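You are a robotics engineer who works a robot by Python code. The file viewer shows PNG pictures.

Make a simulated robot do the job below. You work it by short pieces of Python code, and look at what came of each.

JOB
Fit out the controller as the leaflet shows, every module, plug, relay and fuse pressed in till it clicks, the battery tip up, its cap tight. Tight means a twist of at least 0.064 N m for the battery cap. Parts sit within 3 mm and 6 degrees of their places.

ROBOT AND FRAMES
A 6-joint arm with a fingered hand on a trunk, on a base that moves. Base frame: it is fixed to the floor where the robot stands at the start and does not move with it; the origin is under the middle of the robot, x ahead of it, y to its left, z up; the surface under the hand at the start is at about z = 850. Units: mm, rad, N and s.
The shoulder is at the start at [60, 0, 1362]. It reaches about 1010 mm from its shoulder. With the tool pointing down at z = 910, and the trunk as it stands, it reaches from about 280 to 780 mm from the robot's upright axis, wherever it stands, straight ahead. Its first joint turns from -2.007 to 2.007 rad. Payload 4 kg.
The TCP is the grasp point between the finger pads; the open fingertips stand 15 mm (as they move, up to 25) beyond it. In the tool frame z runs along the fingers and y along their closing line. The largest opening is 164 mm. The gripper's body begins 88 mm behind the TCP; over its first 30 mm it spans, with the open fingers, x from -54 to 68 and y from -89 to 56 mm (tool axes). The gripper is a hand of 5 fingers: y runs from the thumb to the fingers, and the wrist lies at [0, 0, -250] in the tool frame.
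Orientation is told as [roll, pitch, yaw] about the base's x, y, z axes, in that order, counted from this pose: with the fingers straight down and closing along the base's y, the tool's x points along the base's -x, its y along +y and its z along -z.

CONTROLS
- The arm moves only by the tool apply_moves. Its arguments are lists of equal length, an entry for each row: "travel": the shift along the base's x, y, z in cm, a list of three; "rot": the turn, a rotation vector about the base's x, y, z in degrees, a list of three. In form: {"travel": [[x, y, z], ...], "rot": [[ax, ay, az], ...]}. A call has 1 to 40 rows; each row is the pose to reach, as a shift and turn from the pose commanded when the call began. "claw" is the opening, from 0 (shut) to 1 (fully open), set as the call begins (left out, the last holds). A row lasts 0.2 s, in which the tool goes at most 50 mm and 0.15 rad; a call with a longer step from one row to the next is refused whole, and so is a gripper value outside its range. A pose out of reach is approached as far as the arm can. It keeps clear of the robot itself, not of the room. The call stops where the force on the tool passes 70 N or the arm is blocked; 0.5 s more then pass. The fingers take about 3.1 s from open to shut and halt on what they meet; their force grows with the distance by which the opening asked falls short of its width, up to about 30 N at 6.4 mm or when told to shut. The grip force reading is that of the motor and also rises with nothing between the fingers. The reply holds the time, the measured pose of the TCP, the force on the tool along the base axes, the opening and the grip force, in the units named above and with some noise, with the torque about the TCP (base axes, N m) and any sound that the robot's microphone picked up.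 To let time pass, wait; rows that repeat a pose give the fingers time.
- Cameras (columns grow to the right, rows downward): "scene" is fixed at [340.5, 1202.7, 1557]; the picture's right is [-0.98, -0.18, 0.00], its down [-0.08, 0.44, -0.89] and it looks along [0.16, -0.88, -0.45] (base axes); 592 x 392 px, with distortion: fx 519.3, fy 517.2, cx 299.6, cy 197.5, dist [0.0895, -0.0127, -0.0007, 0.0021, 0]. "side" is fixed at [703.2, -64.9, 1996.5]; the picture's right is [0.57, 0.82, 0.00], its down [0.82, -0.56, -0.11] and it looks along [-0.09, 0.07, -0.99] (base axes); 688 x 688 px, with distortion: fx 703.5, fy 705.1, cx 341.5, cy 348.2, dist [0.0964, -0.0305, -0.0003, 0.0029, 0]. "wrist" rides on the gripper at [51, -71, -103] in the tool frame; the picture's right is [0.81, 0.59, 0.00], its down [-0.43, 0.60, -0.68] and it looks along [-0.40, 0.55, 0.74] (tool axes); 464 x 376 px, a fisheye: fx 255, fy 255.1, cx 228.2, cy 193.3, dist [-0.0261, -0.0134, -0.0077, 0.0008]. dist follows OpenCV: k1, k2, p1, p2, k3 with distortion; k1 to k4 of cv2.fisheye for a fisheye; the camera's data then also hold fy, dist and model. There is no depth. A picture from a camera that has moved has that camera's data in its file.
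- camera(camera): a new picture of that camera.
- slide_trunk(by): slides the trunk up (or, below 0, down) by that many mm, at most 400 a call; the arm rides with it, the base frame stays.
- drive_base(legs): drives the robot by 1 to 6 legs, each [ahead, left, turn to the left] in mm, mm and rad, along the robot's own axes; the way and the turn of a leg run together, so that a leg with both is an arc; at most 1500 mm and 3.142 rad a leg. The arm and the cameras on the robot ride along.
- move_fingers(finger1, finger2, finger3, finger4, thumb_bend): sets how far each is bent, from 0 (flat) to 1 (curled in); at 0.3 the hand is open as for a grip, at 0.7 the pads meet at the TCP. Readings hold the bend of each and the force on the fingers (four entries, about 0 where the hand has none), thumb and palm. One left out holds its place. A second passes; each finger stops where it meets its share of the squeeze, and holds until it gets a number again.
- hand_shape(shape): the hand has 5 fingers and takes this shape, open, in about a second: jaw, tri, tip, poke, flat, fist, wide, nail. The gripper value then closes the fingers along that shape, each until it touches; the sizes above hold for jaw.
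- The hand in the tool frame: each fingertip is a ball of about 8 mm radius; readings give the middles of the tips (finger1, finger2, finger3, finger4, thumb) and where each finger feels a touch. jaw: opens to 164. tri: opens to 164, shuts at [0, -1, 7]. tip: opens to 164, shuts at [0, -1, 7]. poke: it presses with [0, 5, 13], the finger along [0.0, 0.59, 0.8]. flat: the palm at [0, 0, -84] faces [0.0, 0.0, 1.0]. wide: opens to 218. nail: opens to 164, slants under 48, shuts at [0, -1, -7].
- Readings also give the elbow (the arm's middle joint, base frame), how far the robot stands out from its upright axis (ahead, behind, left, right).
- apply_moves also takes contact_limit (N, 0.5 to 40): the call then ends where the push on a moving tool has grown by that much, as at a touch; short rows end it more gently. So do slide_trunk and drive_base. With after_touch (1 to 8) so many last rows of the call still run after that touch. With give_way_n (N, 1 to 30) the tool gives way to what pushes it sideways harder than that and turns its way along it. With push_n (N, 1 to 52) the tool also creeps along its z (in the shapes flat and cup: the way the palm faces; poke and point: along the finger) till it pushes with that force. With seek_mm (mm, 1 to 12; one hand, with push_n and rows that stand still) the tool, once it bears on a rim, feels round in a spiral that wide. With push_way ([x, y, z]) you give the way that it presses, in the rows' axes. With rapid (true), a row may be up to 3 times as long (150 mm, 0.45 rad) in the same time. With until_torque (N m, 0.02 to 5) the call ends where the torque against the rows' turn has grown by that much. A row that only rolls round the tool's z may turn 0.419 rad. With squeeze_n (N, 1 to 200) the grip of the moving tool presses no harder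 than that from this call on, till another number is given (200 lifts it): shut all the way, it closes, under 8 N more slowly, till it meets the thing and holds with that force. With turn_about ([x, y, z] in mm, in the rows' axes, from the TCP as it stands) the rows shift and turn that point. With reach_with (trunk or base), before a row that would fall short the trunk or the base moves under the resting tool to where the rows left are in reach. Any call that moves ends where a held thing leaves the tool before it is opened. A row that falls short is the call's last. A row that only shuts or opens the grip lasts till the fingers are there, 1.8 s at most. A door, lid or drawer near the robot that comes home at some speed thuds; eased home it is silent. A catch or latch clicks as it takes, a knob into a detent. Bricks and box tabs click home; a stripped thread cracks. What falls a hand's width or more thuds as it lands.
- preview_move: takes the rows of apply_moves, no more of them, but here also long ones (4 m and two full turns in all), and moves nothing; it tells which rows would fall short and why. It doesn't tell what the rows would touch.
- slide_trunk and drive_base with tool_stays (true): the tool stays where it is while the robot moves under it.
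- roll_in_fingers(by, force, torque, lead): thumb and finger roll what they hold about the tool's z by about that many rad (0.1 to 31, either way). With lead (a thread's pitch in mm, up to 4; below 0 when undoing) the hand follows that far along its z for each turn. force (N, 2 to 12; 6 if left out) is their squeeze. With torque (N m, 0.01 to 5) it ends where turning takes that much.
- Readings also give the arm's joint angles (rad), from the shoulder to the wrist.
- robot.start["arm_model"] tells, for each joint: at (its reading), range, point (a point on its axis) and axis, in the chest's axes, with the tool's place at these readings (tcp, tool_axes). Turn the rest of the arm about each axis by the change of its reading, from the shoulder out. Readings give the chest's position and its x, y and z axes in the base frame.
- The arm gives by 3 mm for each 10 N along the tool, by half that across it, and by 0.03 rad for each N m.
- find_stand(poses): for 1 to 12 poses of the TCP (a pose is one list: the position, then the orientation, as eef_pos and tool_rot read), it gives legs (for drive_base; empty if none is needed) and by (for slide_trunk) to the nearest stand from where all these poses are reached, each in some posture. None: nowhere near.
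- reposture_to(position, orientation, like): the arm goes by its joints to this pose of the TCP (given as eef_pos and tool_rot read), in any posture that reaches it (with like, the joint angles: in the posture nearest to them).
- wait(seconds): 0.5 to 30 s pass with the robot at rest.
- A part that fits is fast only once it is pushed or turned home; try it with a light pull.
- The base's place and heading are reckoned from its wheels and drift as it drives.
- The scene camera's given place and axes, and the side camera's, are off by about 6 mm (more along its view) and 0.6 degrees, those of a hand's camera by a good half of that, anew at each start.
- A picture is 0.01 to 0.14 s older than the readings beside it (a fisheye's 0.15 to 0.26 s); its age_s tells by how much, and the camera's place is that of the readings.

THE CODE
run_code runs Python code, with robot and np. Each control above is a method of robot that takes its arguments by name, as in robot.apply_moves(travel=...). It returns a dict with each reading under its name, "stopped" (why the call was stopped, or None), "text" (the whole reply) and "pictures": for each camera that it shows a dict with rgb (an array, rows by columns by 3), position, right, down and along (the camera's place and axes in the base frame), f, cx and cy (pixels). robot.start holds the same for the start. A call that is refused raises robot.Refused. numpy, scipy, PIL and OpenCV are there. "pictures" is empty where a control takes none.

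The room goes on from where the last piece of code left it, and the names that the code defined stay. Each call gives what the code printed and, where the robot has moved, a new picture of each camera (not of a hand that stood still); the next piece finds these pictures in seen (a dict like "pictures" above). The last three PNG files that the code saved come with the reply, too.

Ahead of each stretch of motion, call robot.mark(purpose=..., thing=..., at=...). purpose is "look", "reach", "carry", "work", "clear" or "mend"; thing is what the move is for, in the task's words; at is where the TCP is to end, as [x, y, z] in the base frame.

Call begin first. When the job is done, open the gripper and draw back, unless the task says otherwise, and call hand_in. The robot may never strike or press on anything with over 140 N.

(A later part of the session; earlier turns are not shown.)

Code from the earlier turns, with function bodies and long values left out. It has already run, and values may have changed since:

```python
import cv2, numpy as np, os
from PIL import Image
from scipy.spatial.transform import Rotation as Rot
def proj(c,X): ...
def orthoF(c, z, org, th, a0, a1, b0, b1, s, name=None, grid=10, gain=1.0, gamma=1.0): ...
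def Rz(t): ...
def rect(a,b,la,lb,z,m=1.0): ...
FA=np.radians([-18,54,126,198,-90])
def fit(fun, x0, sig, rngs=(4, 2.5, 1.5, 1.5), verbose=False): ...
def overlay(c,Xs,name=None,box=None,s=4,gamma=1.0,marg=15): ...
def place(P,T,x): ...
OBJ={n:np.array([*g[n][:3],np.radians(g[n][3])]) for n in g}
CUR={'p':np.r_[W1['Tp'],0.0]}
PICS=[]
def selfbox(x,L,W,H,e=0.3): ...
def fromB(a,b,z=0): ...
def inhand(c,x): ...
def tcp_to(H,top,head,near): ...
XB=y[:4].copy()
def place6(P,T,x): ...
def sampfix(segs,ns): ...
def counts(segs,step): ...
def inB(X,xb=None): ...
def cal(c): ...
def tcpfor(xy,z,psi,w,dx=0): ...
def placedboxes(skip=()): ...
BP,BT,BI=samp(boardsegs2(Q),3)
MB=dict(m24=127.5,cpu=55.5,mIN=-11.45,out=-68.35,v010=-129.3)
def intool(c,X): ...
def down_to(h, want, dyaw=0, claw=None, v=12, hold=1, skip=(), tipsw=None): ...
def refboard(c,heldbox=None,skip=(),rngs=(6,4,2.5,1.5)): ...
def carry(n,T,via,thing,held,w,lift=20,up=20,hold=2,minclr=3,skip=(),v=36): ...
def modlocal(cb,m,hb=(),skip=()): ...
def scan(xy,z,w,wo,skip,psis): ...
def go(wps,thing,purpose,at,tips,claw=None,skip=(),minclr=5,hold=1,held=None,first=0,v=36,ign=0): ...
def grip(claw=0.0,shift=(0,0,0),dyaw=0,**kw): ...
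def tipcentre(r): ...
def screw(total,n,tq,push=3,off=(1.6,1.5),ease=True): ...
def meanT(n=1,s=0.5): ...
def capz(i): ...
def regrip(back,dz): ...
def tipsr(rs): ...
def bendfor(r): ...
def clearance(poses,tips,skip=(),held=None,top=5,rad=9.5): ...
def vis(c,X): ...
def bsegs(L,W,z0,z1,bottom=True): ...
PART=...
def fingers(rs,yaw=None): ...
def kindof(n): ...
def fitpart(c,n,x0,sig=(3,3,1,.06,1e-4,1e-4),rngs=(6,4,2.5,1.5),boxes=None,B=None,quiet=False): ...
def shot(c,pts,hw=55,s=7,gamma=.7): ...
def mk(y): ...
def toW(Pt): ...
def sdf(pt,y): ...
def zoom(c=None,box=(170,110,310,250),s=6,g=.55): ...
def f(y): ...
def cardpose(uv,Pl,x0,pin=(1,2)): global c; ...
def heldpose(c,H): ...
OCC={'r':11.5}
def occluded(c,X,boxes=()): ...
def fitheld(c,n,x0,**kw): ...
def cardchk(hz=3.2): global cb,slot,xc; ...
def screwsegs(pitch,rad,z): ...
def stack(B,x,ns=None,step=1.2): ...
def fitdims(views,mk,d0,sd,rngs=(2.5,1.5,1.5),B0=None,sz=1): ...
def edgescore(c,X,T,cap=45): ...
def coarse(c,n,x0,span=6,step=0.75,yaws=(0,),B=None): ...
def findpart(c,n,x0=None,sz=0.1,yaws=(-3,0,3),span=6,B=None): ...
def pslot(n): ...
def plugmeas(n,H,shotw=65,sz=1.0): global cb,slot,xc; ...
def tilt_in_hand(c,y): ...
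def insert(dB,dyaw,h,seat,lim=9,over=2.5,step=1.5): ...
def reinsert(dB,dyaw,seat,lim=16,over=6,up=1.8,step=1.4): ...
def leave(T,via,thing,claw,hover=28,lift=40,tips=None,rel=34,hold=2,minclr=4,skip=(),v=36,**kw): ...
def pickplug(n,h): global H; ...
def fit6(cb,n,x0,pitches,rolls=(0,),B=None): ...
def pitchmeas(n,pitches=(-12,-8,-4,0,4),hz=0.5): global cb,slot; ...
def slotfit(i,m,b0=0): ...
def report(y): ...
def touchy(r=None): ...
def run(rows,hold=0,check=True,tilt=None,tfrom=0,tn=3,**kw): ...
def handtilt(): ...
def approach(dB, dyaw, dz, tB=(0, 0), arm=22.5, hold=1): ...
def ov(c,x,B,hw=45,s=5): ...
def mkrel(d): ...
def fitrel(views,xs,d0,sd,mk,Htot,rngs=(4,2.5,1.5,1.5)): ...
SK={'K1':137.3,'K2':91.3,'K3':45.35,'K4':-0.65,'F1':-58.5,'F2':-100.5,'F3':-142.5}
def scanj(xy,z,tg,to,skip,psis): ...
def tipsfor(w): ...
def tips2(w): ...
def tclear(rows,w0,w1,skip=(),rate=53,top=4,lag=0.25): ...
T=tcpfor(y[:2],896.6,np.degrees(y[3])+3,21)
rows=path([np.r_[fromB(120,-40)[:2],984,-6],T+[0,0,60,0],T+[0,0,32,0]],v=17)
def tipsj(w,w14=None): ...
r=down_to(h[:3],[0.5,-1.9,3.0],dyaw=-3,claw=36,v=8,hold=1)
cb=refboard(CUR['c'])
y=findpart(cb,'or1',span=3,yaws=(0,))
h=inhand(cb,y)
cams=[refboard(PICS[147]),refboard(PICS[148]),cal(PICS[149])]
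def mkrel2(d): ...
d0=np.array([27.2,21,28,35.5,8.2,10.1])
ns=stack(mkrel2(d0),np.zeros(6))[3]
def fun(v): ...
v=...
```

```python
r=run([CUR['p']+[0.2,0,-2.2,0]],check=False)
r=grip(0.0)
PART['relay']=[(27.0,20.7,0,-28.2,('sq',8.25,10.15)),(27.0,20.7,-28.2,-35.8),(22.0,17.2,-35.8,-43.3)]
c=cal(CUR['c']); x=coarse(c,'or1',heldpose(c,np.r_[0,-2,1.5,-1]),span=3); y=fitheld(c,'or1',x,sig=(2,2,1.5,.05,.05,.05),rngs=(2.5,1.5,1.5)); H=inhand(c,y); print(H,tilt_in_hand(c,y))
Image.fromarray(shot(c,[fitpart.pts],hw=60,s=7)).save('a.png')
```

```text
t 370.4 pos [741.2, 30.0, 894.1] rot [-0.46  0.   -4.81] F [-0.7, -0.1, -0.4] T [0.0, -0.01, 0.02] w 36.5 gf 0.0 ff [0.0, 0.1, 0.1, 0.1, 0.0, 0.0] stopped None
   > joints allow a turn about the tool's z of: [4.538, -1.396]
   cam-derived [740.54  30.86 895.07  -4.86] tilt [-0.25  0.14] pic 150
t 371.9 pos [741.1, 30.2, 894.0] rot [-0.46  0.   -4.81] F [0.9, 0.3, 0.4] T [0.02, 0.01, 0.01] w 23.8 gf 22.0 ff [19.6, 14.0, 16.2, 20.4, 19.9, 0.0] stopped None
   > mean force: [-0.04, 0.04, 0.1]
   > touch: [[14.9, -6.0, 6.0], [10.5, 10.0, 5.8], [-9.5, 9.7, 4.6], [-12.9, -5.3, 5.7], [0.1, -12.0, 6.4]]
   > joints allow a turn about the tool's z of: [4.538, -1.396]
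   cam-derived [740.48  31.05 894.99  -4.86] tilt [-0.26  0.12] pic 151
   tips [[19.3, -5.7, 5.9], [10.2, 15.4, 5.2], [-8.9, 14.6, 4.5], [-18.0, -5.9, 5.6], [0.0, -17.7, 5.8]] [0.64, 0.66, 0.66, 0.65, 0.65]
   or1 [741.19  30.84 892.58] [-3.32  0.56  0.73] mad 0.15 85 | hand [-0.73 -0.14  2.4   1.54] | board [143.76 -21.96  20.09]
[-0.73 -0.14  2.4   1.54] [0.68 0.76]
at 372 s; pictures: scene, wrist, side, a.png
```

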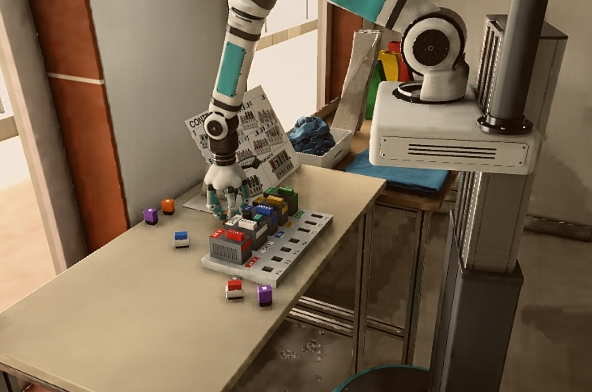

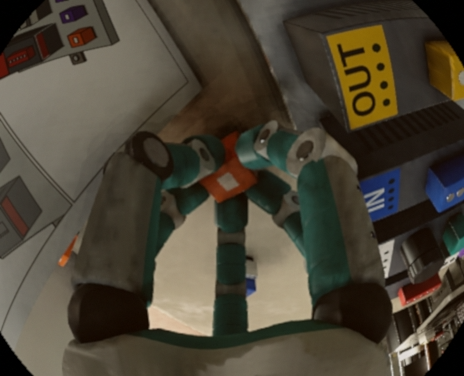

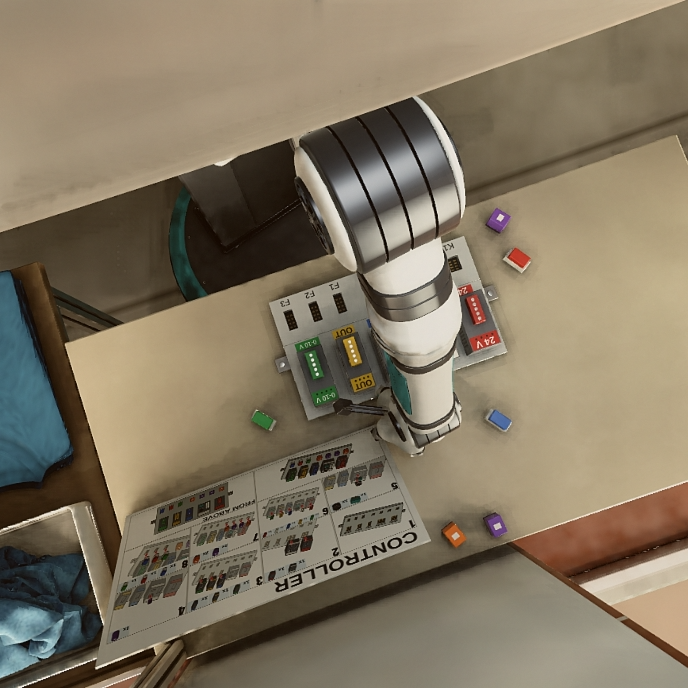

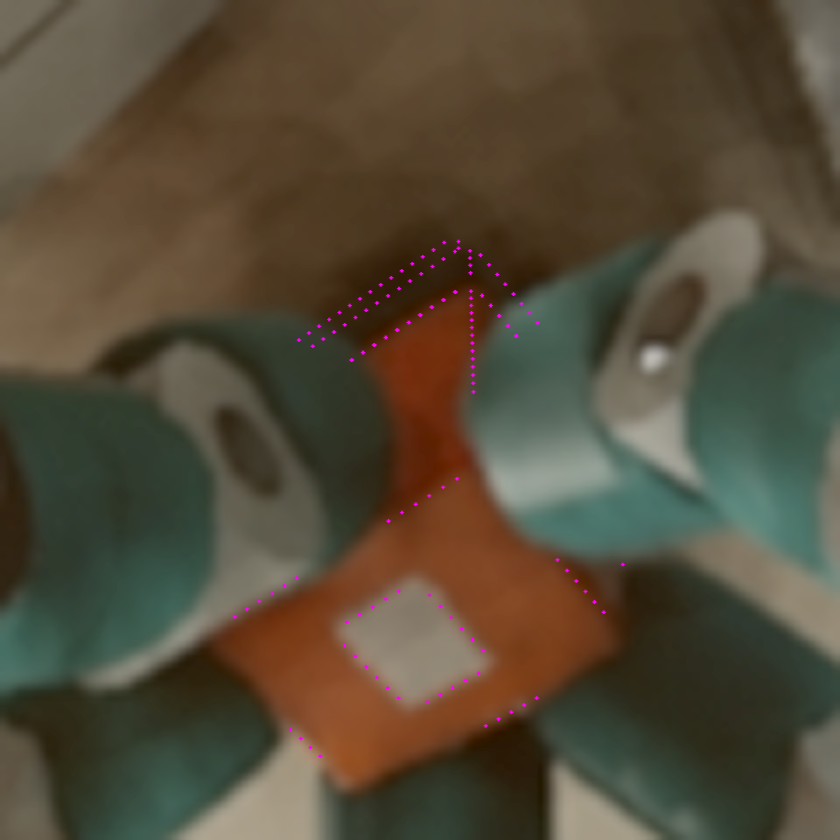

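```python
r=robot.camera(camera='wrist'); print([k for k in r.keys()]); print(r['text'][:600])
```

```text
['stopped', 'text', 'taken', 'pictures']
taken
at 372 s; pictures: none, as the robot has not moved
```

```python
H=np.array([0.3,-1.3,0.8,1.0]); heldR=(np.array([-14,-12.5,0]),np.array([14,10,44.5]))
def tips2(w): return tipsj(w,23)
def sock(k): return fromB(-61.6,SK[k])
TOU=[]
def touches(r=None):
    r=r or CUR['c']['rd']; l=[l for l in r['text'].split('\n') if l.startswith('touch:')][0][6:].replace('-,','None,').replace('-]','None]'); t=eval(l); f=np.array(r['fingertips'])
    try: v=[(t[0][0]+t[3][0])/2,((t[1][1]+t[2][1])/2+t[4][1])/2,(f[0,0]+f[3,0])/2,((f[1,1]+f[2,1])/2+f[4,1])/2,t[0][0]-t[3][0],(t[1][1]+t[2][1])/2-t[4][1]]
    except TypeError: return None
    return np.array(v)
def sockmeas(n,k,H,shotw=60,sz=(0.02,1.0),st=.05):
    global cb
    B=PART[kindof(n)]; Ht=-B[-1][3]; c=cal(CUR['c']); hbx=selfbox(heldpose(c,H),max(b[0] for b in B)+1,max(b[1] for b in B)+1,Ht,-1)
    cb=refboard(CUR['c'],hbx,skip=[n]); s=sock(k)
    x=coarse(cb,n,heldpose(cb,H),span=2.25)
    for s_ in sz[::-1]:
        y=fitheld(cb,n,x,sig=(2,2,s_,.05,st,st),rngs=(2.5,1.5,1.5)); foot=place6(np.array([[0,0,-Ht]]),np.zeros((1,3)),y)[0][0]
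        print('      foot-sock',inB(foot)-inB(s),'top-sock',inB(y)-inB(s),'dyaw %.2f'%((np.degrees(y[3]-XB[3])+90)%180-90),'tiltB',np.degrees(Rz(-XB[3])@np.r_[y[4:6],0])[:2])
    print('      touch',touches())
    L,W=(23,18) if k[0]=='K' else (31.7,13.8)
    S=rect(-61.6,SK[k],L,W,0,0); Ps=place(*sampfix(S,counts(S,1.2)),XB)[0]; Ps=Ps[~occluded(cb,Ps,fitpart.bx)]
    rp=refboard.pts
    return y,shot(cb,[fitpart.pts,np.vstack([Ps,rp])],hw=shotw,s=7,gamma=.6)
print(touches())
T=tcp_to(H,sock('K1')+[0,0,43.3+6],np.degrees(XB[3]),-15)
p=CUR['p']; via=[np.r_[p[:2]+Rz(XB[3])[:2,:2]@[-2,8],985,-7],np.r_[fromB(90,22)[:2],1014,-9],np.r_[fromB(-10,100)[:2],1012,-13],np.r_[fromB(-62,136)[:2],975,-15.5]]
r=carry('or1',T,via,'orange relay to K1',heldR,19,lift=45,up=18,minclr=0)
if r is not None:
    y,im=sockmeas('or1','K1',H); Image.fromarray(im).save('a.png')
```

```text
[ 1.   -1.08  0.65 -1.35 27.8  21.85]
[585.05 239.27 922.59 -16.1 ] 13 [('board', (5.6, 'held', 35)), ('pred', (12.8, 'f4', 35)), ('out', (14.1, 'f1', 0)), ('m24', (14.9, 'f4', 35)), ('leaflet', (15.6, 'f5', 0))]
t 375.2 pos [586.3, 239.9, 923.3] rot [ -0.8    0.06 -16.16] F [-0.5, -0.6, -1.0] T [0.03, -0.01, 0.0] w 23.5 gf 22.0 ff [20.4, 14.0, 17.7, 21.3, 22.2, 0.0] stopped None
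   > mean force: [0.0, -0.08, -0.28]
   > touch: [[14.4, -5.2, 6.0], [10.0, 9.9, 5.7], [-8.6, 9.0, 5.4], [-13.4, -5.4, 5.9], [0.7, -13.4, 5.5]]
   > joints allow a turn about the tool's z of: [3.84, -2.269]
   cam-derived [586.73 240.   923.26 -16.11] tilt [-0.69  0.25] pic 152
   board fit: cam shift [-2.99 -0.92 -0.04] [0.   0.06 0.2 ] n 432 mad 0.29
   or1 [583.66 237.49 922.16] [-13.99   1.51   1.52] mad 0.17 97 | hand [-0.36 -1.55  1.08  1.91] | board [-62.15 136.51  49.67]
      foot-sock [-1.96  0.01  6.4 ] top-sock [-0.55 -0.79 49.67] dyaw 1.11 tiltB [1.06 1.86]
   or1 [583.47 237.28 922.44] [-14.2    1.67   1.5 ] mad 0.17 98 | hand [-0.24 -1.8   0.81  1.7 ] | board [-62.28 136.27  49.95]
      foot-sock [-2.1  -0.11  6.68] top-sock [-0.68 -1.03 49.95] dyaw 0.90 tiltB [1.22 1.88]
      touch [ 0.5  -1.98  0.65 -1.42 27.8  22.85]
at 375 s; pictures: scene, wrist, side, a.png
```

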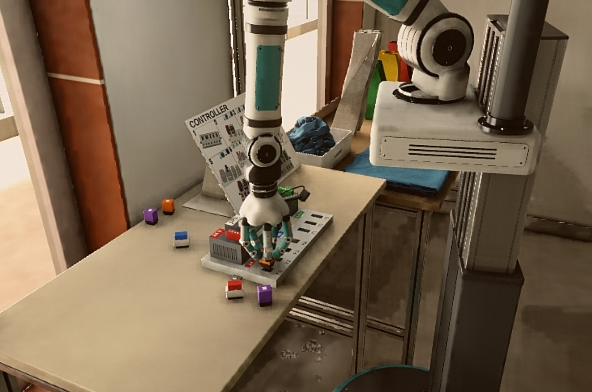

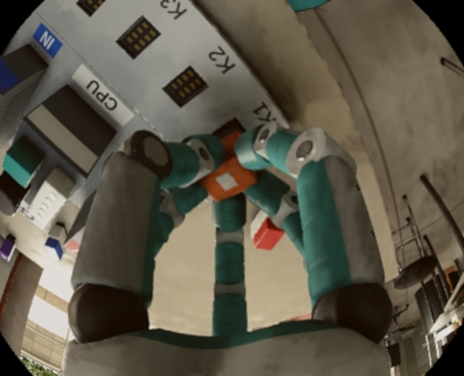

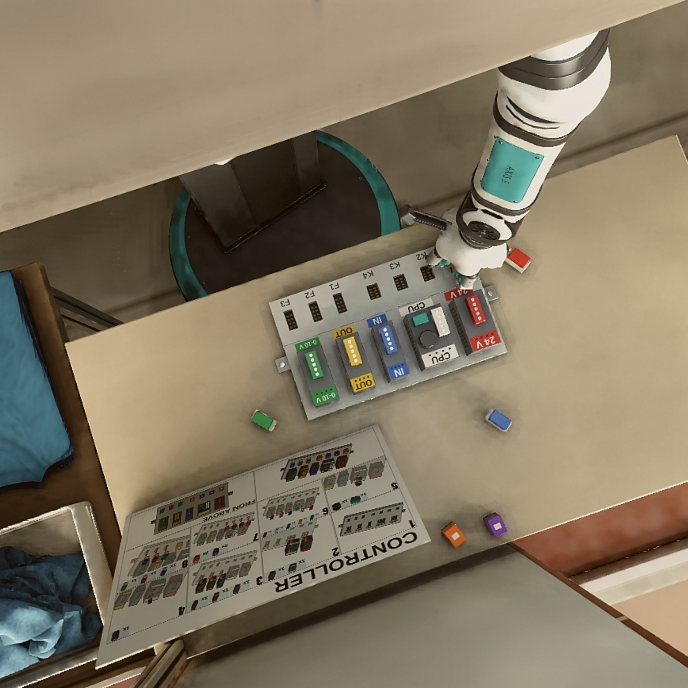

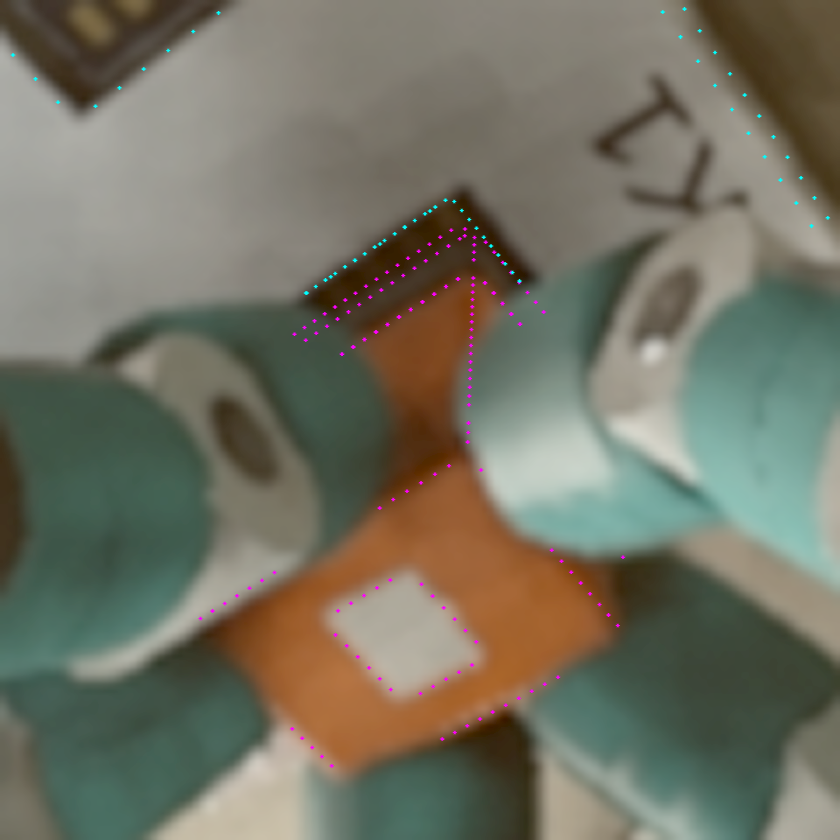

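```python
c=cal(CUR['c'])
P0=place(BP,BT,XB)[0]
Image.fromarray(overlay(c,[refboard.pts],None,box=(0,0,330,220),s=4,gamma=.7)).save('a.png')
Image.fromarray(overlay(cb,[refboard.pts],None,box=(0,0,330,220),s=4,gamma=.7)).save('b.png')
```

```text
at 375 s; pictures: a.png, b.png
```

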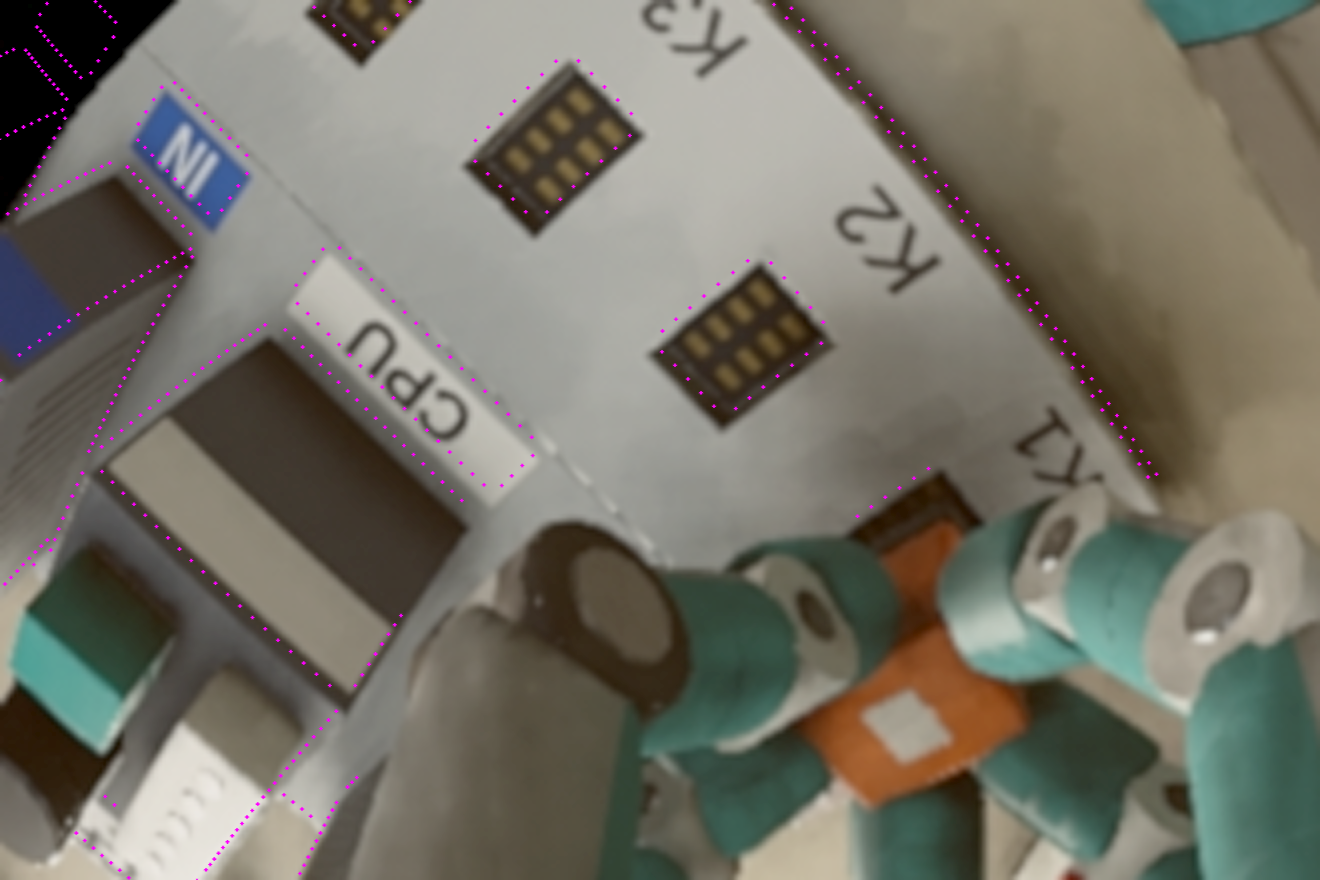

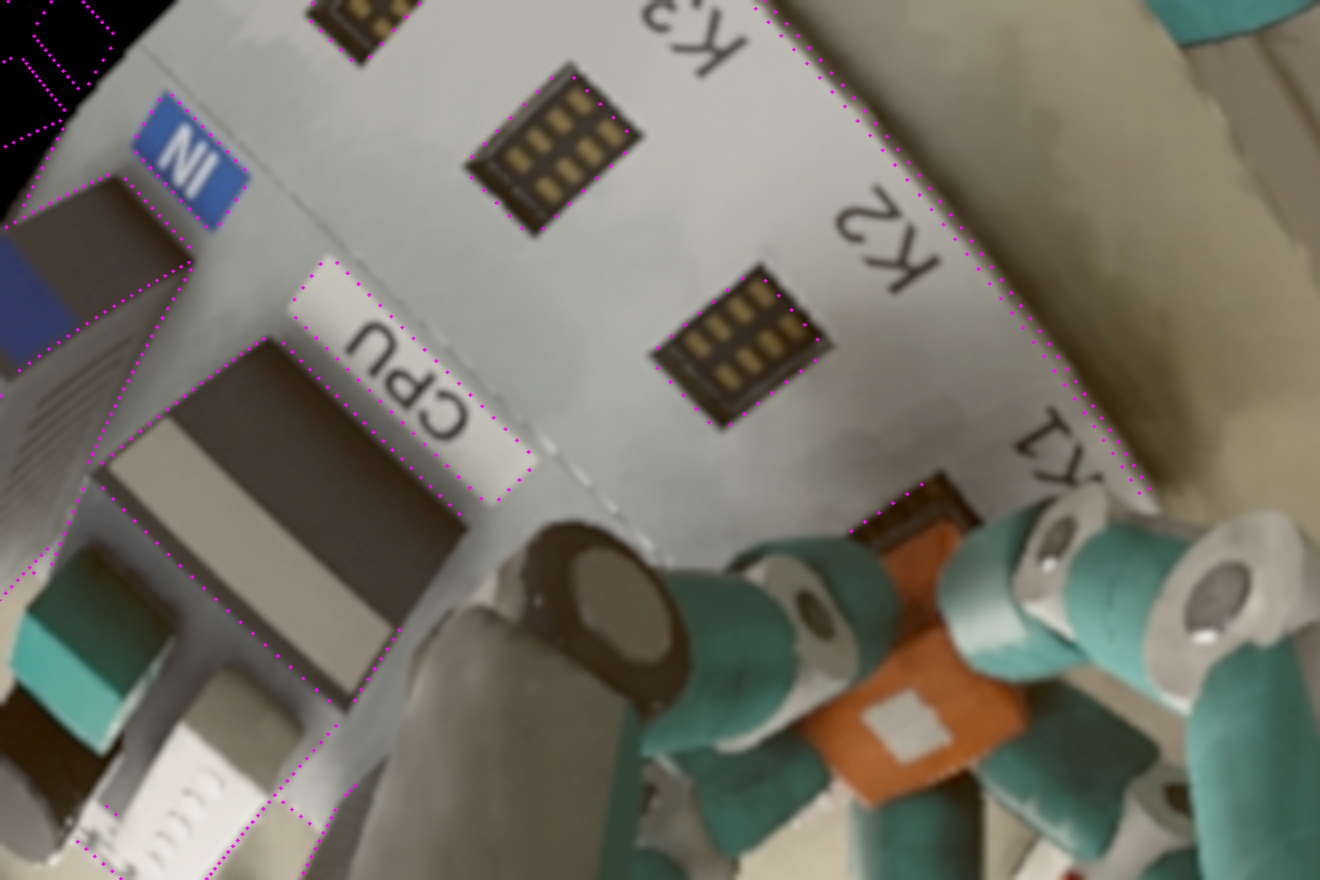

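```python
im=orthoF(cb,XB[2],XB[:2],XB[3],-105,-15,-15,160,8,None,grid=10,gamma=.7); Image.fromarray(im).save('a.png')
cands={}
for k in SK:
    out=[]
    for i,c in enumerate(PICS):
        if i<40: continue
        cc=cal(c); s=sock(k); C=np.array([fromB(-61.6+u*14,SK[k]+v*10) for u in(-1,1) for v in(-1,1)]); U=proj(cc,C)
        if (U[:,0]>20).all() and (U[:,0]<444).all() and (U[:,1]>5).all() and (U[:,1]<310).all() and not occluded(cc,C,placedboxes([n for n in OBJ if n not in MB])).any(): out.append((round(np.linalg.norm(s-cc['position'])),i))
    cands[k]=sorted(out); print(k,cands[k][:14])
```

```text
K1 [(216, 49), (227, 60), (231, 53), (246, 125), (283, 87)]
K2 [(164, 152), (207, 59), (219, 49), (229, 60), (233, 53), (258, 87)]
K3 [(165, 152), (190, 82), (190, 84), (190, 85), (191, 81), (191, 83), (192, 86), (196, 80), (205, 79), (220, 59), (228, 104), (228, 105), (230, 103), (239, 87)]
K4 [(192, 124), (199, 114), (199, 116), (205, 113), (205, 119), (207, 117), (208, 112), (209, 118), (218, 120), (223, 121), (228, 87), (228, 104), (228, 105), (230, 103)]
F1 [(203, 129), (212, 124), (225, 123), (264, 146), (280, 89), (280, 90), (289, 88), (293, 53)]
F2 [(234, 124), (246, 123), (246, 146), (278, 108), (320, 60)]
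F3 [(206, 91), (262, 124), (272, 123)]
at 375 s; pictures: a.png
```

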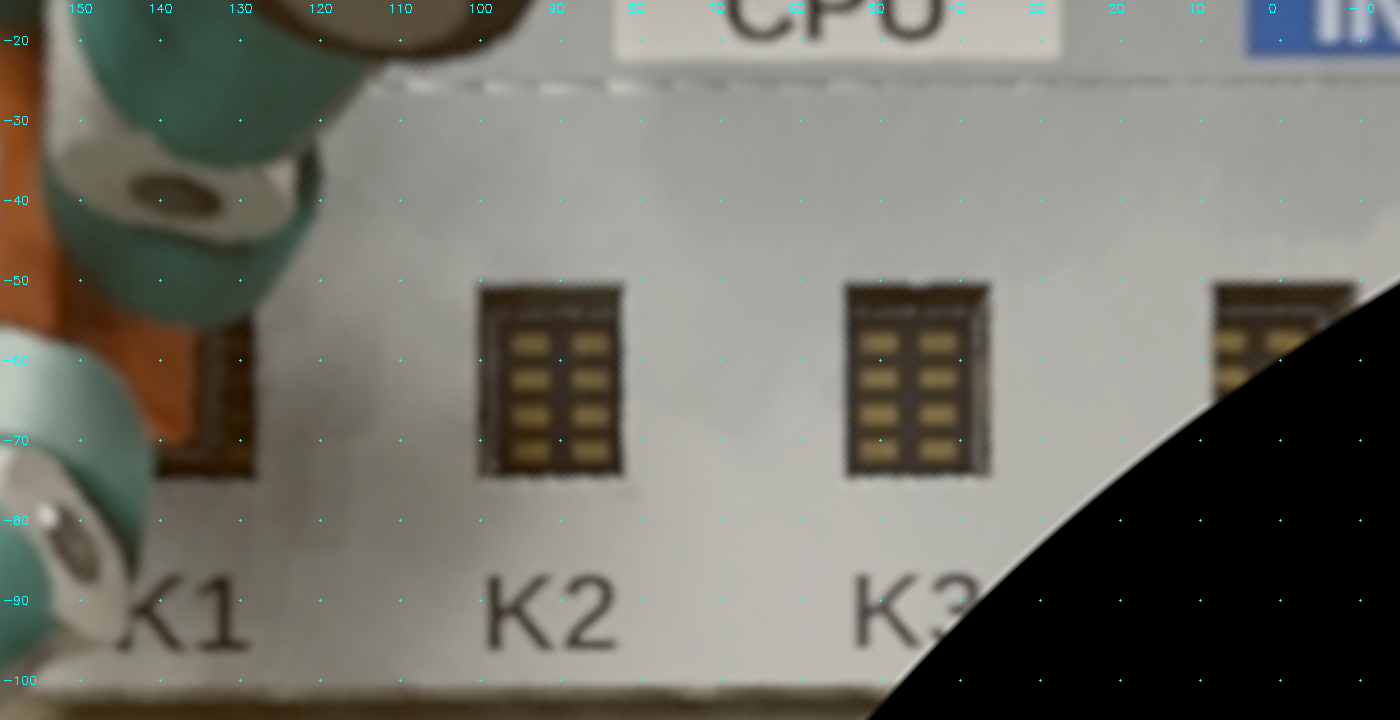

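```python
SD={'K':[24.2,18.2],'F':[31.7,13.8]}
def sockpts(k,da=0,db=0,dth=0,L=None,W=None,z=0,about=None):
    L=L or SD[k[0]][0]; W=W or SD[k[0]][1]; S=rect(-61.6,SK[k],L,W,z,1.0); P,T=sampfix(S,[18,14,18,14] if k[0]=='K' else [24,10,24,10])
    o=np.array([-61.6,SK[about or k],0]); R=Rz(dth); P=(P-o)@R.T+o+[da,db,0]; T=T@R.T
    return place(P,T,XB)
res=[]
for i,ks in [(152,['K2','K3']),(82,['K3']),(84,['K3']),(59,['K2','K3']),(49,['K1','K2']),(124,['K4','F1','F2']),(114,['K4']),(129,['F1']),(91,['F3']),(146,['F1','F2']),(104,['K3','K4'])]:
    cc=cb if i==152 else refboard(PICS[i],skip=[n for n in OBJ if n not in MB])
    for k in ks:
        v=fit(lambda v:[(cc,*sockpts(k,v[0],v[1],0,v[2],v[3]),[])],[-0.7,0,*SD[k[0]]],[1.5,1.5,1,1],rngs=(2,1.5,1.2))
        print(i,k,v,'mad %.2f'%fit.mad,fit.n)
```

```text
152 K2 [-0.98  0.02 24.17 18.25] mad 0.05 64
152 K3 [-0.86 -0.03 24.2  18.29] mad 0.05 64
   board fit: cam shift [ 0.45 -0.28  0.35] [ 0.01 -0.1  -0.07] n 587 mad 0.18
82 K3 [-0.58 -0.18 24.01 18.17] mad 0.08 64
   board fit: cam shift [-0.06 -0.53 -0.32] [ 0.1  -0.16 -0.07] n 602 mad 0.19
84 K3 [-0.48 -0.12 24.07 18.19] mad 0.05 64
   board fit: cam shift [ 0.86 -1.04 -1.63] [-0.41 -0.14  2.35] n 603 mad 0.22
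59 K2 [-0.41  0.09 23.89 18.15] mad 0.05 64
59 K3 [-0.54  0.31 23.88 18.12] mad 0.06 64
   board fit: cam shift [ 0.38 -0.6  -0.56] [-0.06 -0.23  2.96] n 626 mad 0.17
49 K1 [-0.3   0.08 23.6  17.7 ] mad 0.08 64
49 K2 [-0.47  0.2  23.84 18.09] mad 0.06 64
   board fit: cam shift [2.01 0.02 1.02] [0.17 0.08 0.03] n 640 mad 0.14
124 K4 [-0.39 -0.01 23.7  18.28] mad 0.06 64
124 F1 [-0.36 -0.05 31.82 14.02] mad 0.03 68
124 F2 [-0.27  0.04 31.61 13.97] mad 0.03 68
   board fit: cam shift [-0.74 -1.45 -1.24] [ 0.11 -0.04 -0.05] n 703 mad 0.18
114 K4 [-0.58 -0.09 24.21 18.16] mad 0.07 64
   board fit: cam shift [ 0.24 -1.2   1.15] [ 0.08 -0.04  0.01] n 699 mad 0.20
129 F1 [-0.45 -0.25 32.07 14.11] mad 0.05 65
   board fit: cam shift [ 2.    0.23 -0.96] [0.01 0.11 0.14] n 750 mad 0.27
91 F3 [-0.41  0.13 31.96 14.11] mad 0.06 68
   board fit: cam shift [-0.31 -0.31 -2.41] [-0.33  0.01  0.  ] n 880 mad 0.20
146 F1 [-0.52 -0.12 32.   13.76] mad 0.04 68
146 F2 [-0.43 -0.   32.02 14.06] mad 0.04 68
   board fit: cam shift [-0.32 -2.07 -0.6 ] [-0.25  0.06  0.03] n 529 mad 0.14
104 K3 [-0.4   0.15 24.21 18.15] mad 0.04 64
104 K4 [-0.41  0.14 24.22 18.17] mad 0.04 64
at 375 s; pictures: none, as the robot has not moved
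```

```python
SD={'K':[24.2,18.2],'F':[32.05,14.05]}; SA=-62.05
def sock(k): return fromB(SA,SK[k])
def sockpts(k,z=0):
    L,W=SD[k[0]]; return place(*sampfix(rect(SA,SK[k],L,W,z,1.0),[18,14,18,14] if k[0]=='K' else [24,10,24,10]),XB)
FILLED=set()
# update the board model: replace the old socket outlines
keep=~((np.abs(BP[:,0]+61.6)<18)&(np.abs(BP[:,1])<155)&(np.abs(BP[:,2])<0.1)); print(len(BP),keep.sum()); BP0,BT0=BP[keep],BT[keep]
def setboard():
    global BP,BT
    Ps=[BP0];Ts=[BT0]
    for k in SK:
        if k in FILLED: continue
        L,W=SD[k[0]]; P,T=sampfix(rect(SA,SK[k],L,W,0,1.0),[14,10,14,10] if k[0]=='K' else [18,8,18,8]); Ps.append(P); Ts.append(T)
    BP=np.vstack(Ps); BT=np.vstack(Ts)
setboard()
def socklocal(cb,k,boxes):
    ks=[q for q in SK if q not in FILLED and abs(SK[q]-SK[k])<100]; s=sock(k)
    def pts(v):
        out=[]
        for q in ks:
            X,T=sockpts(q); R=Rz(v[2]); X=(X-s)@R.T+s+Rz(XB[3])@np.r_[v[:2],0]; T=T@R.T
            out+= [(cb,X,T,boxes)]*(3 if q==k else 1)
        return out
    o=OCC['r']; OCC['r']=9.5
    try: v=fit(pts,np.zeros(3),[1,1,.004],rngs=(2.5,1.5,1.2)); socklocal.pts=np.vstack([X[~occluded(cb,X,boxes)] for _,X,_,_ in pts(v)])
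    finally: OCC['r']=o
    print('   socket local',v[:2],'%.2f'%np.degrees(v[2]),'mad %.2f'%fit.mad,fit.n); return s+Rz(XB[3])@np.r_[v[:2],0]
def sockmeas(n,k,H,shotw=60,sz=(0.02,1.0),st=.05):
    global cb
    B=PART[kindof(n)]; Ht=-B[-1][3]; c=cal(CUR['c']); hbx=selfbox(heldpose(c,H),max(b[0] for b in B)+1,max(b[1] for b in B)+1,Ht,-1)
    cb=refboard(CUR['c'],hbx,skip=[n]); x=coarse(cb,n,heldpose(cb,H),span=2.25); ys=[]
    for s_ in sz[::-1]: ys.append(fitheld(cb,n,x,sig=(2,2,s_,.05,st,st),rngs=(2.5,1.5,1.5)))
    s=socklocal(cb,k,[(b[0],b[1],b[2]+0.9) for b in fitpart.bx]+placedboxes([n]))
    for y in ys:
        foot=place6(np.array([[0,0,-Ht]]),np.zeros((1,3)),y)[0][0]
        print('      foot-sock',inB(foot)-inB(s),'top-sock',inB(y)-inB(s),'dyaw %.2f'%((np.degrees(y[3]-XB[3])+90)%180-90),'tiltB',np.degrees(Rz(-XB[3])@np.r_[y[4:6],0])[:2])
    print('      touch',touches())
    return y,shot(cb,[fitpart.pts,socklocal.pts],hw=shotw,s=7,gamma=.6)
PART['relay']=[(27.0,20.7,0,-28.2,('sq',8.25,10.15)),(27.0,20.7,-28.2,-35.8),(23.4,17.4,-35.8,-43.3)]
y,im=sockmeas('or1','K1',H); Image.fromarray(im).save('a.png')
```

```text
1356 1176
   board fit: cam shift [-2.37 -1.11 -0.31] [0.08 0.1  0.14] n 494 mad 0.26
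   or1 [584.35 237.37 921.78] [-14.19   1.41   1.39] mad 0.18 99 | hand [-0.41 -1.46  1.19  1.77] | board [-61.46 136.58  49.29]
   or1 [584.1  237.19 922.17] [-14.02   1.54   1.38] mad 0.18 100 | hand [-0.22 -1.71  0.8   1.94] | board [-61.65 136.34  49.68]
   socket local [-0.28 -0.05] 0.16 mad 0.13 212
      foot-sock [-0.42  0.08  6.02] top-sock [ 0.87 -0.68 49.29] dyaw 0.91 tiltB [1.   1.71]
      foot-sock [-0.63 -0.07  6.41] top-sock [ 0.68 -0.92 49.68] dyaw 1.08 tiltB [1.13 1.73]
      touch [ 0.5  -1.98  0.65 -1.42 27.8  22.85]
at 375 s; pictures: a.png
```

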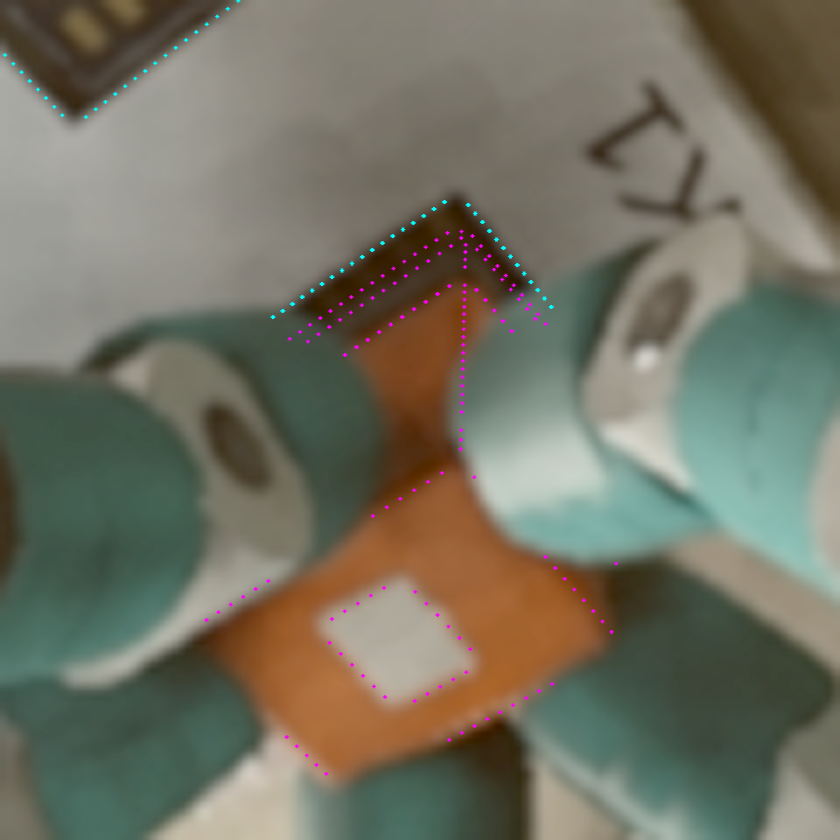

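```python
def stack(B,x,ns=None,step=1.2):
    S=sum([bsegs(*b[:4]) for b in B],[])
    for b in B:
        if len(b)>4: S+=screwsegs(*b[4][1:]) if b[4][0]=='screw' else rect(0,0,b[4][1],b[4][2],b[4][3] if len(b[4])>3 else 0.6,0.8)
    ns=ns or counts(S,step); P,T=sampfix(S,ns); X,T=place6(P,T,x)
    R=Rot.from_rotvec([x[4],x[5],0]).as_matrix()@Rz(x[3])
    bx=[(x[:3]+R[:,2]*(b[2]+b[3])/2,R,np.array([b[0]/2-.15,b[1]/2-.15,(b[2]-b[3])/2-.05])) for b in B]
    return X,T,bx,ns
def mkrel3(d): return [(d[0],d[1],0,-d[2],('sq',d[4],d[5],d[6])),(d[0],d[1],-d[2],-d[3])]
OBJ['or1'][:4]=[739.5,28.2,892.8,np.radians(-7.3)]
views=[(refboard(PICS[147]),'or1'),(refboard(PICS[148]),'or1'),(cal(PICS[149]),'or1'),(cal(PICS[150]),'or1'),(cal(PICS[128]),'pur1'),(cal(PICS[110]),'pur2'),(cal(PICS[109]),'pur2')]
d0=np.array([27,20.7,28.2,35.8,8.25,10.15,1.0])
xs=[findpart(c,n,span=3,yaws=(0,),B=mkrel3(d0)) for c,n in views]
OCC['r']=9.5
v,ims=fitrel(views,xs,d0,[1,1,1.5,1.5,.5,.5,1],mkrel3,lambda d:42.9,rngs=(2.5,1.5,1.5))
OCC['r']=11.5
ims.append(ims[0]*0); Image.fromarray(cv2.resize(np.vstack([np.hstack(ims[:4]),np.hstack(ims[4:])]),None,fx=.7,fy=.7,interpolation=cv2.INTER_AREA)).save('a.png')
```

```text
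board fit: cam shift [ 0.26  0.12 -1.75] [-0.01  0.05  0.07] n 880 mad 0.17
   board fit: cam shift [-0.24 -1.15  0.12] [ 0.06  0.15 -0.04] n 338 mad 0.19
   or1 [738.98  28.45 892.79] [-6.07 -0.   -0.  ] mad 0.16 251 | hand [-101.56   83.89   96.56    6.85] | board [142.26 -24.85  20.3 ]
   or1 [739.61  27.9  892.77] [-8.36  0.   -0.  ] mad 0.12 148 | hand [-0.86 -1.76 35.21 -6.38] | board [143.01 -25.22  20.29]
   or1 [738.46  27.3  892.68] [-7.56 -0.    0.  ] mad 0.39 121 | hand [ 1.06 -3.27  3.65 -2.74] | board [142.05 -26.1   20.19]
   or1 [739.53  29.58 892.74] [-6.35 -0.    0.  ] mad 0.19 124 | hand [ 0.89 -1.35  2.34 -1.48] | board [142.49 -23.61  20.25]
   pur1 [565.78 338.34 893.48] [22.78 -0.   -0.  ] mad 0.18 127 | hand [-49.31 -58.54 -18.55  98.08] | board [-105.69  229.23   20.99]
   pur2 [953.5   51.16 893.65] [-9.44  0.   -0.  ] mad 0.10 163 | hand [  -2.74 -111.47  -16.04  -38.93] | board [343.46  52.95  21.16]
   pur2 [953.06  50.98 893.65] [-9.72  0.   -0.  ] mad 0.14 161 | hand [  -2.97 -112.93   10.53  -38.73] | board [343.08  52.67  21.16]
[[738.71  28.25   0.    -0.11]
 [739.43  27.75   0.08  -0.14]
 [739.57  28.32  -2.22  -0.12]
 [739.73  29.71  -0.54  -0.12]
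 [566.04 337.46  -0.44   0.41]
 [952.93  51.21   1.4   -0.17]
 [952.41  51.06   1.76  -0.17]] 
dims [26.78 20.55 27.89 35.78  8.18 10.03  1.  ] sd [0.09 0.07 0.12 0.24 0.07 0.07 0.06] mad 0.14
at 375 s; pictures: a.png
```

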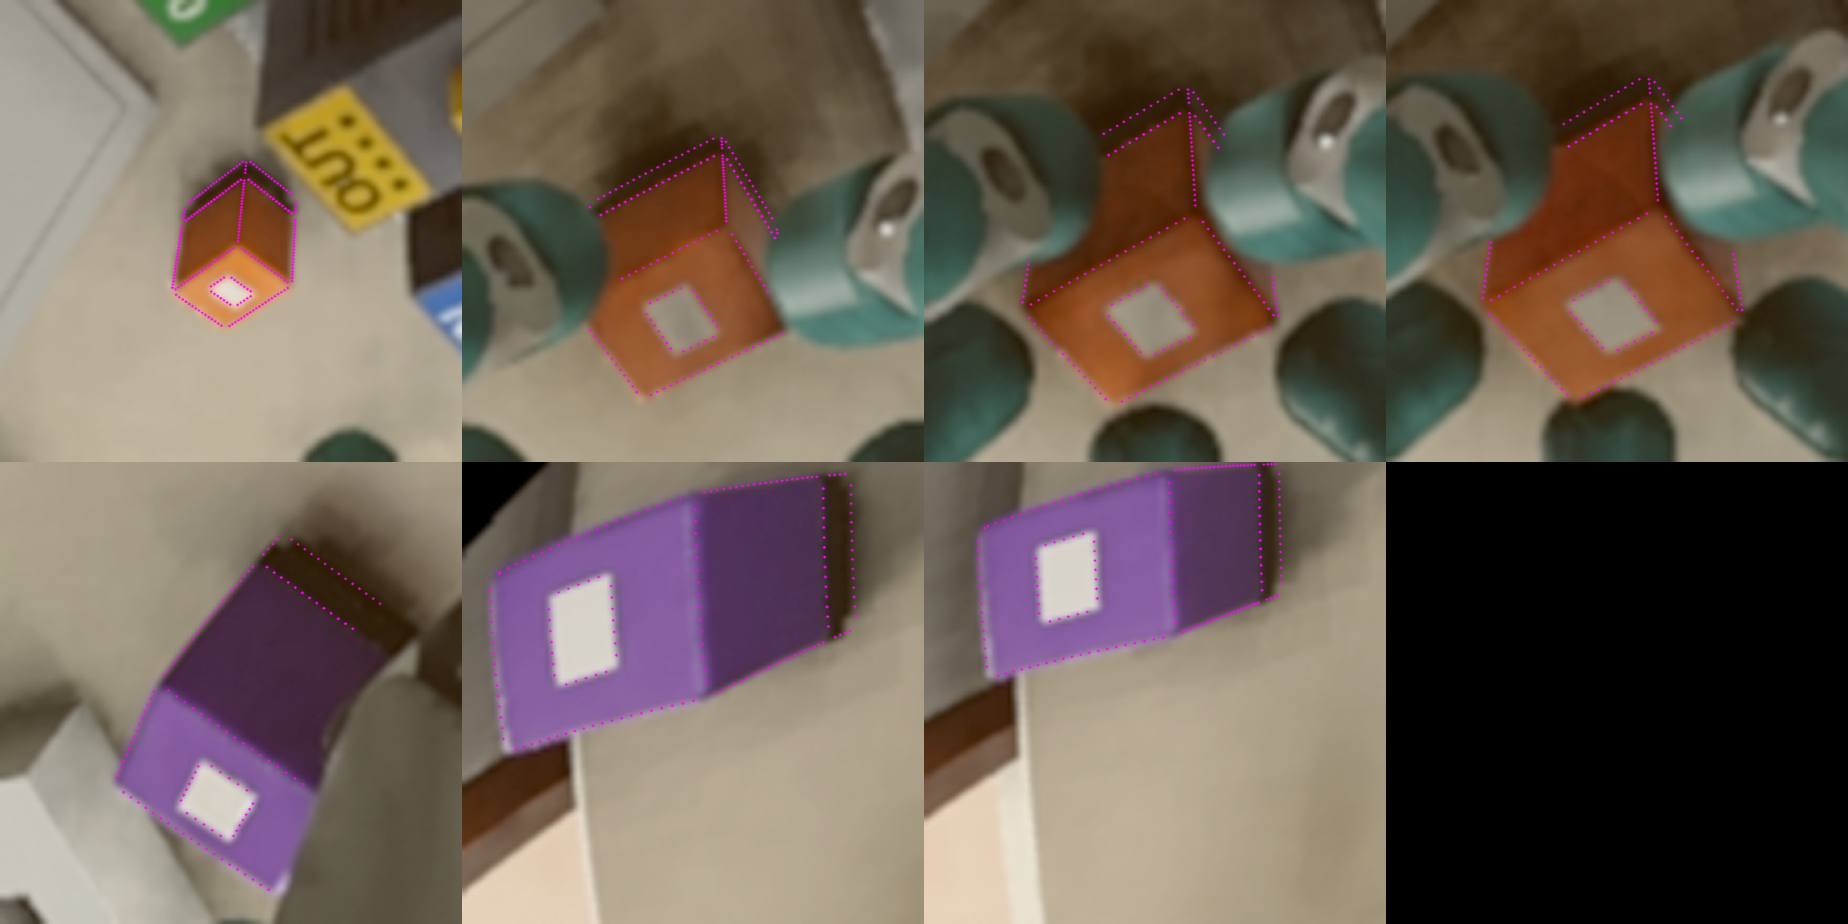

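```python
PART['relay']=[(26.8,20.55,0,-27.9,('sq',8.2,10.05,1.0)),(26.8,20.55,-27.9,-35.6),(23.4,17.4,-35.6,-43.0)]
H[2]=1.2
y,im=sockmeas('or1','K1',H); Image.fromarray(im).save('a.png')
```

```text
board fit: cam shift [-2.37 -1.11 -0.31] [0.08 0.1  0.14] n 494 mad 0.26
   or1 [583.99 237.24 922.23] [-13.98   1.02   1.15] mad 0.19 100 | hand [-0.1  -1.69  0.75  1.99] | board [-61.77 136.36  49.74]
   or1 [584.27 237.43 921.77] [-14.05   0.92   1.09] mad 0.22 99 | hand [-0.32 -1.42  1.2   1.91] | board [-61.55 136.62  49.28]
   socket local [-0.28 -0.05] 0.16 mad 0.13 212
      foot-sock [-0.47 -0.38  6.75] top-sock [ 0.56 -0.89 49.74] dyaw 1.12 tiltB [0.68 1.37]
      foot-sock [-0.19 -0.18  6.29] top-sock [ 0.78 -0.63 49.28] dyaw 1.05 tiltB [0.6  1.29]
      touch [ 0.5  -1.98  0.65 -1.42 27.8  22.85]
at 375 s; pictures: a.png
```

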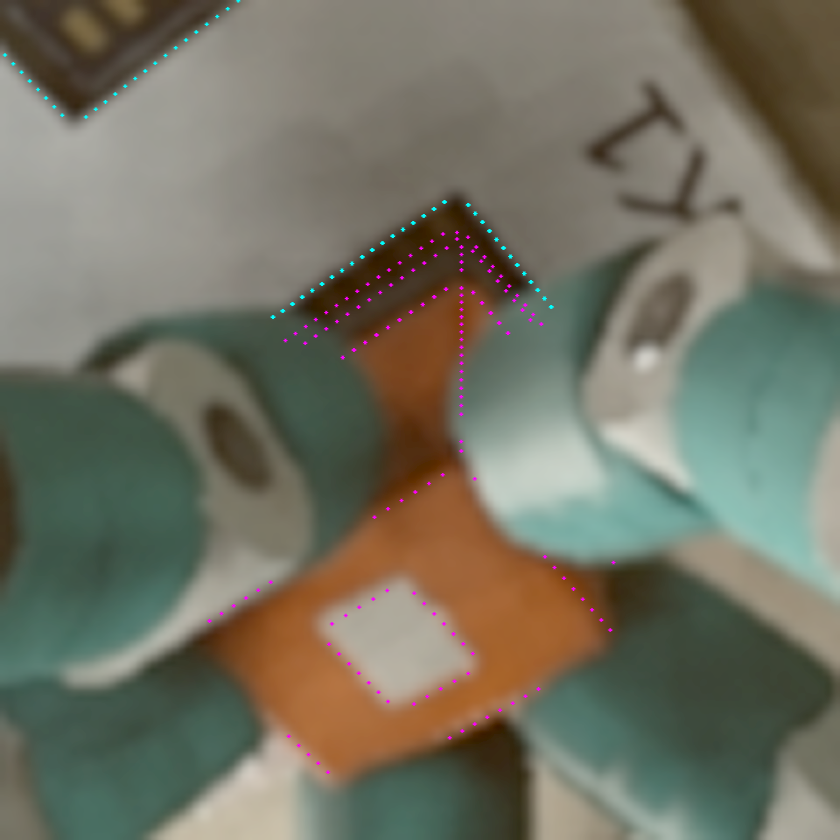

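```python
robot.mark(purpose='work',thing='orange relay into K1',at=[585.,239.,909.])
r=approach((0.3,0.2),-1.0,3.5,tB=(-0.6,-1.2),arm=44)
y,im=sockmeas('or1','K1',H); Image.fromarray(im).save('a.png')
```

```text
t 376.1 pos [586.4, 241.0, 918.9] rot [ -1.03  -1.15 -16.9 ] F [-0.2, -0.9, -0.5] T [-0.03, 0.01, -0.01] w 23.3 gf 21.9 ff [20.8, 14.0, 17.9, 21.8, 23.2, 0.0] stopped None
   > touch: [[14.1, -5.1, 6.7], [9.7, 10.4, 5.9], [-10.1, 9.5, 5.6], [-14.1, -5.0, 5.6], [0.2, -13.3, 6.1]]
   > joints allow a turn about the tool's z of: [3.491, -2.793]
   cam-derived [584.48 240.8  918.37 -16.94] tilt [-1.3  -0.84] pic 153
   board fit: cam shift [-0.98 -0.3   1.27] [-0.04  0.23  0.16] n 465 mad 0.22
   or1 [583.05 238.28 918.72] [-16.55   1.23   0.92] mad 0.19 111 | hand [-0.18 -2.23  0.96  0.22] | board [-62.95 137.12  46.23]
   or1 [583.21 238.42 918.46] [-16.4    1.16   1.02] mad 0.20 112 | hand [-0.3  -2.05  1.22  0.37] | board [-62.83 137.3   45.97]
   socket local [-0.15 -0.06] 0.07 mad 0.13 176
      foot-sock [-1.66  0.6   3.24] top-sock [-0.76 -0.11 46.23] dyaw -1.45 tiltB [0.95 1.21]
      foot-sock [-1.6   0.7   2.98] top-sock [-0.63  0.06 45.97] dyaw -1.31 tiltB [0.85 1.28]
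      touch [ 0.   -1.68  0.55 -1.42 28.2  23.25]
at 376 s; pictures: scene, wrist, side, a.png
```

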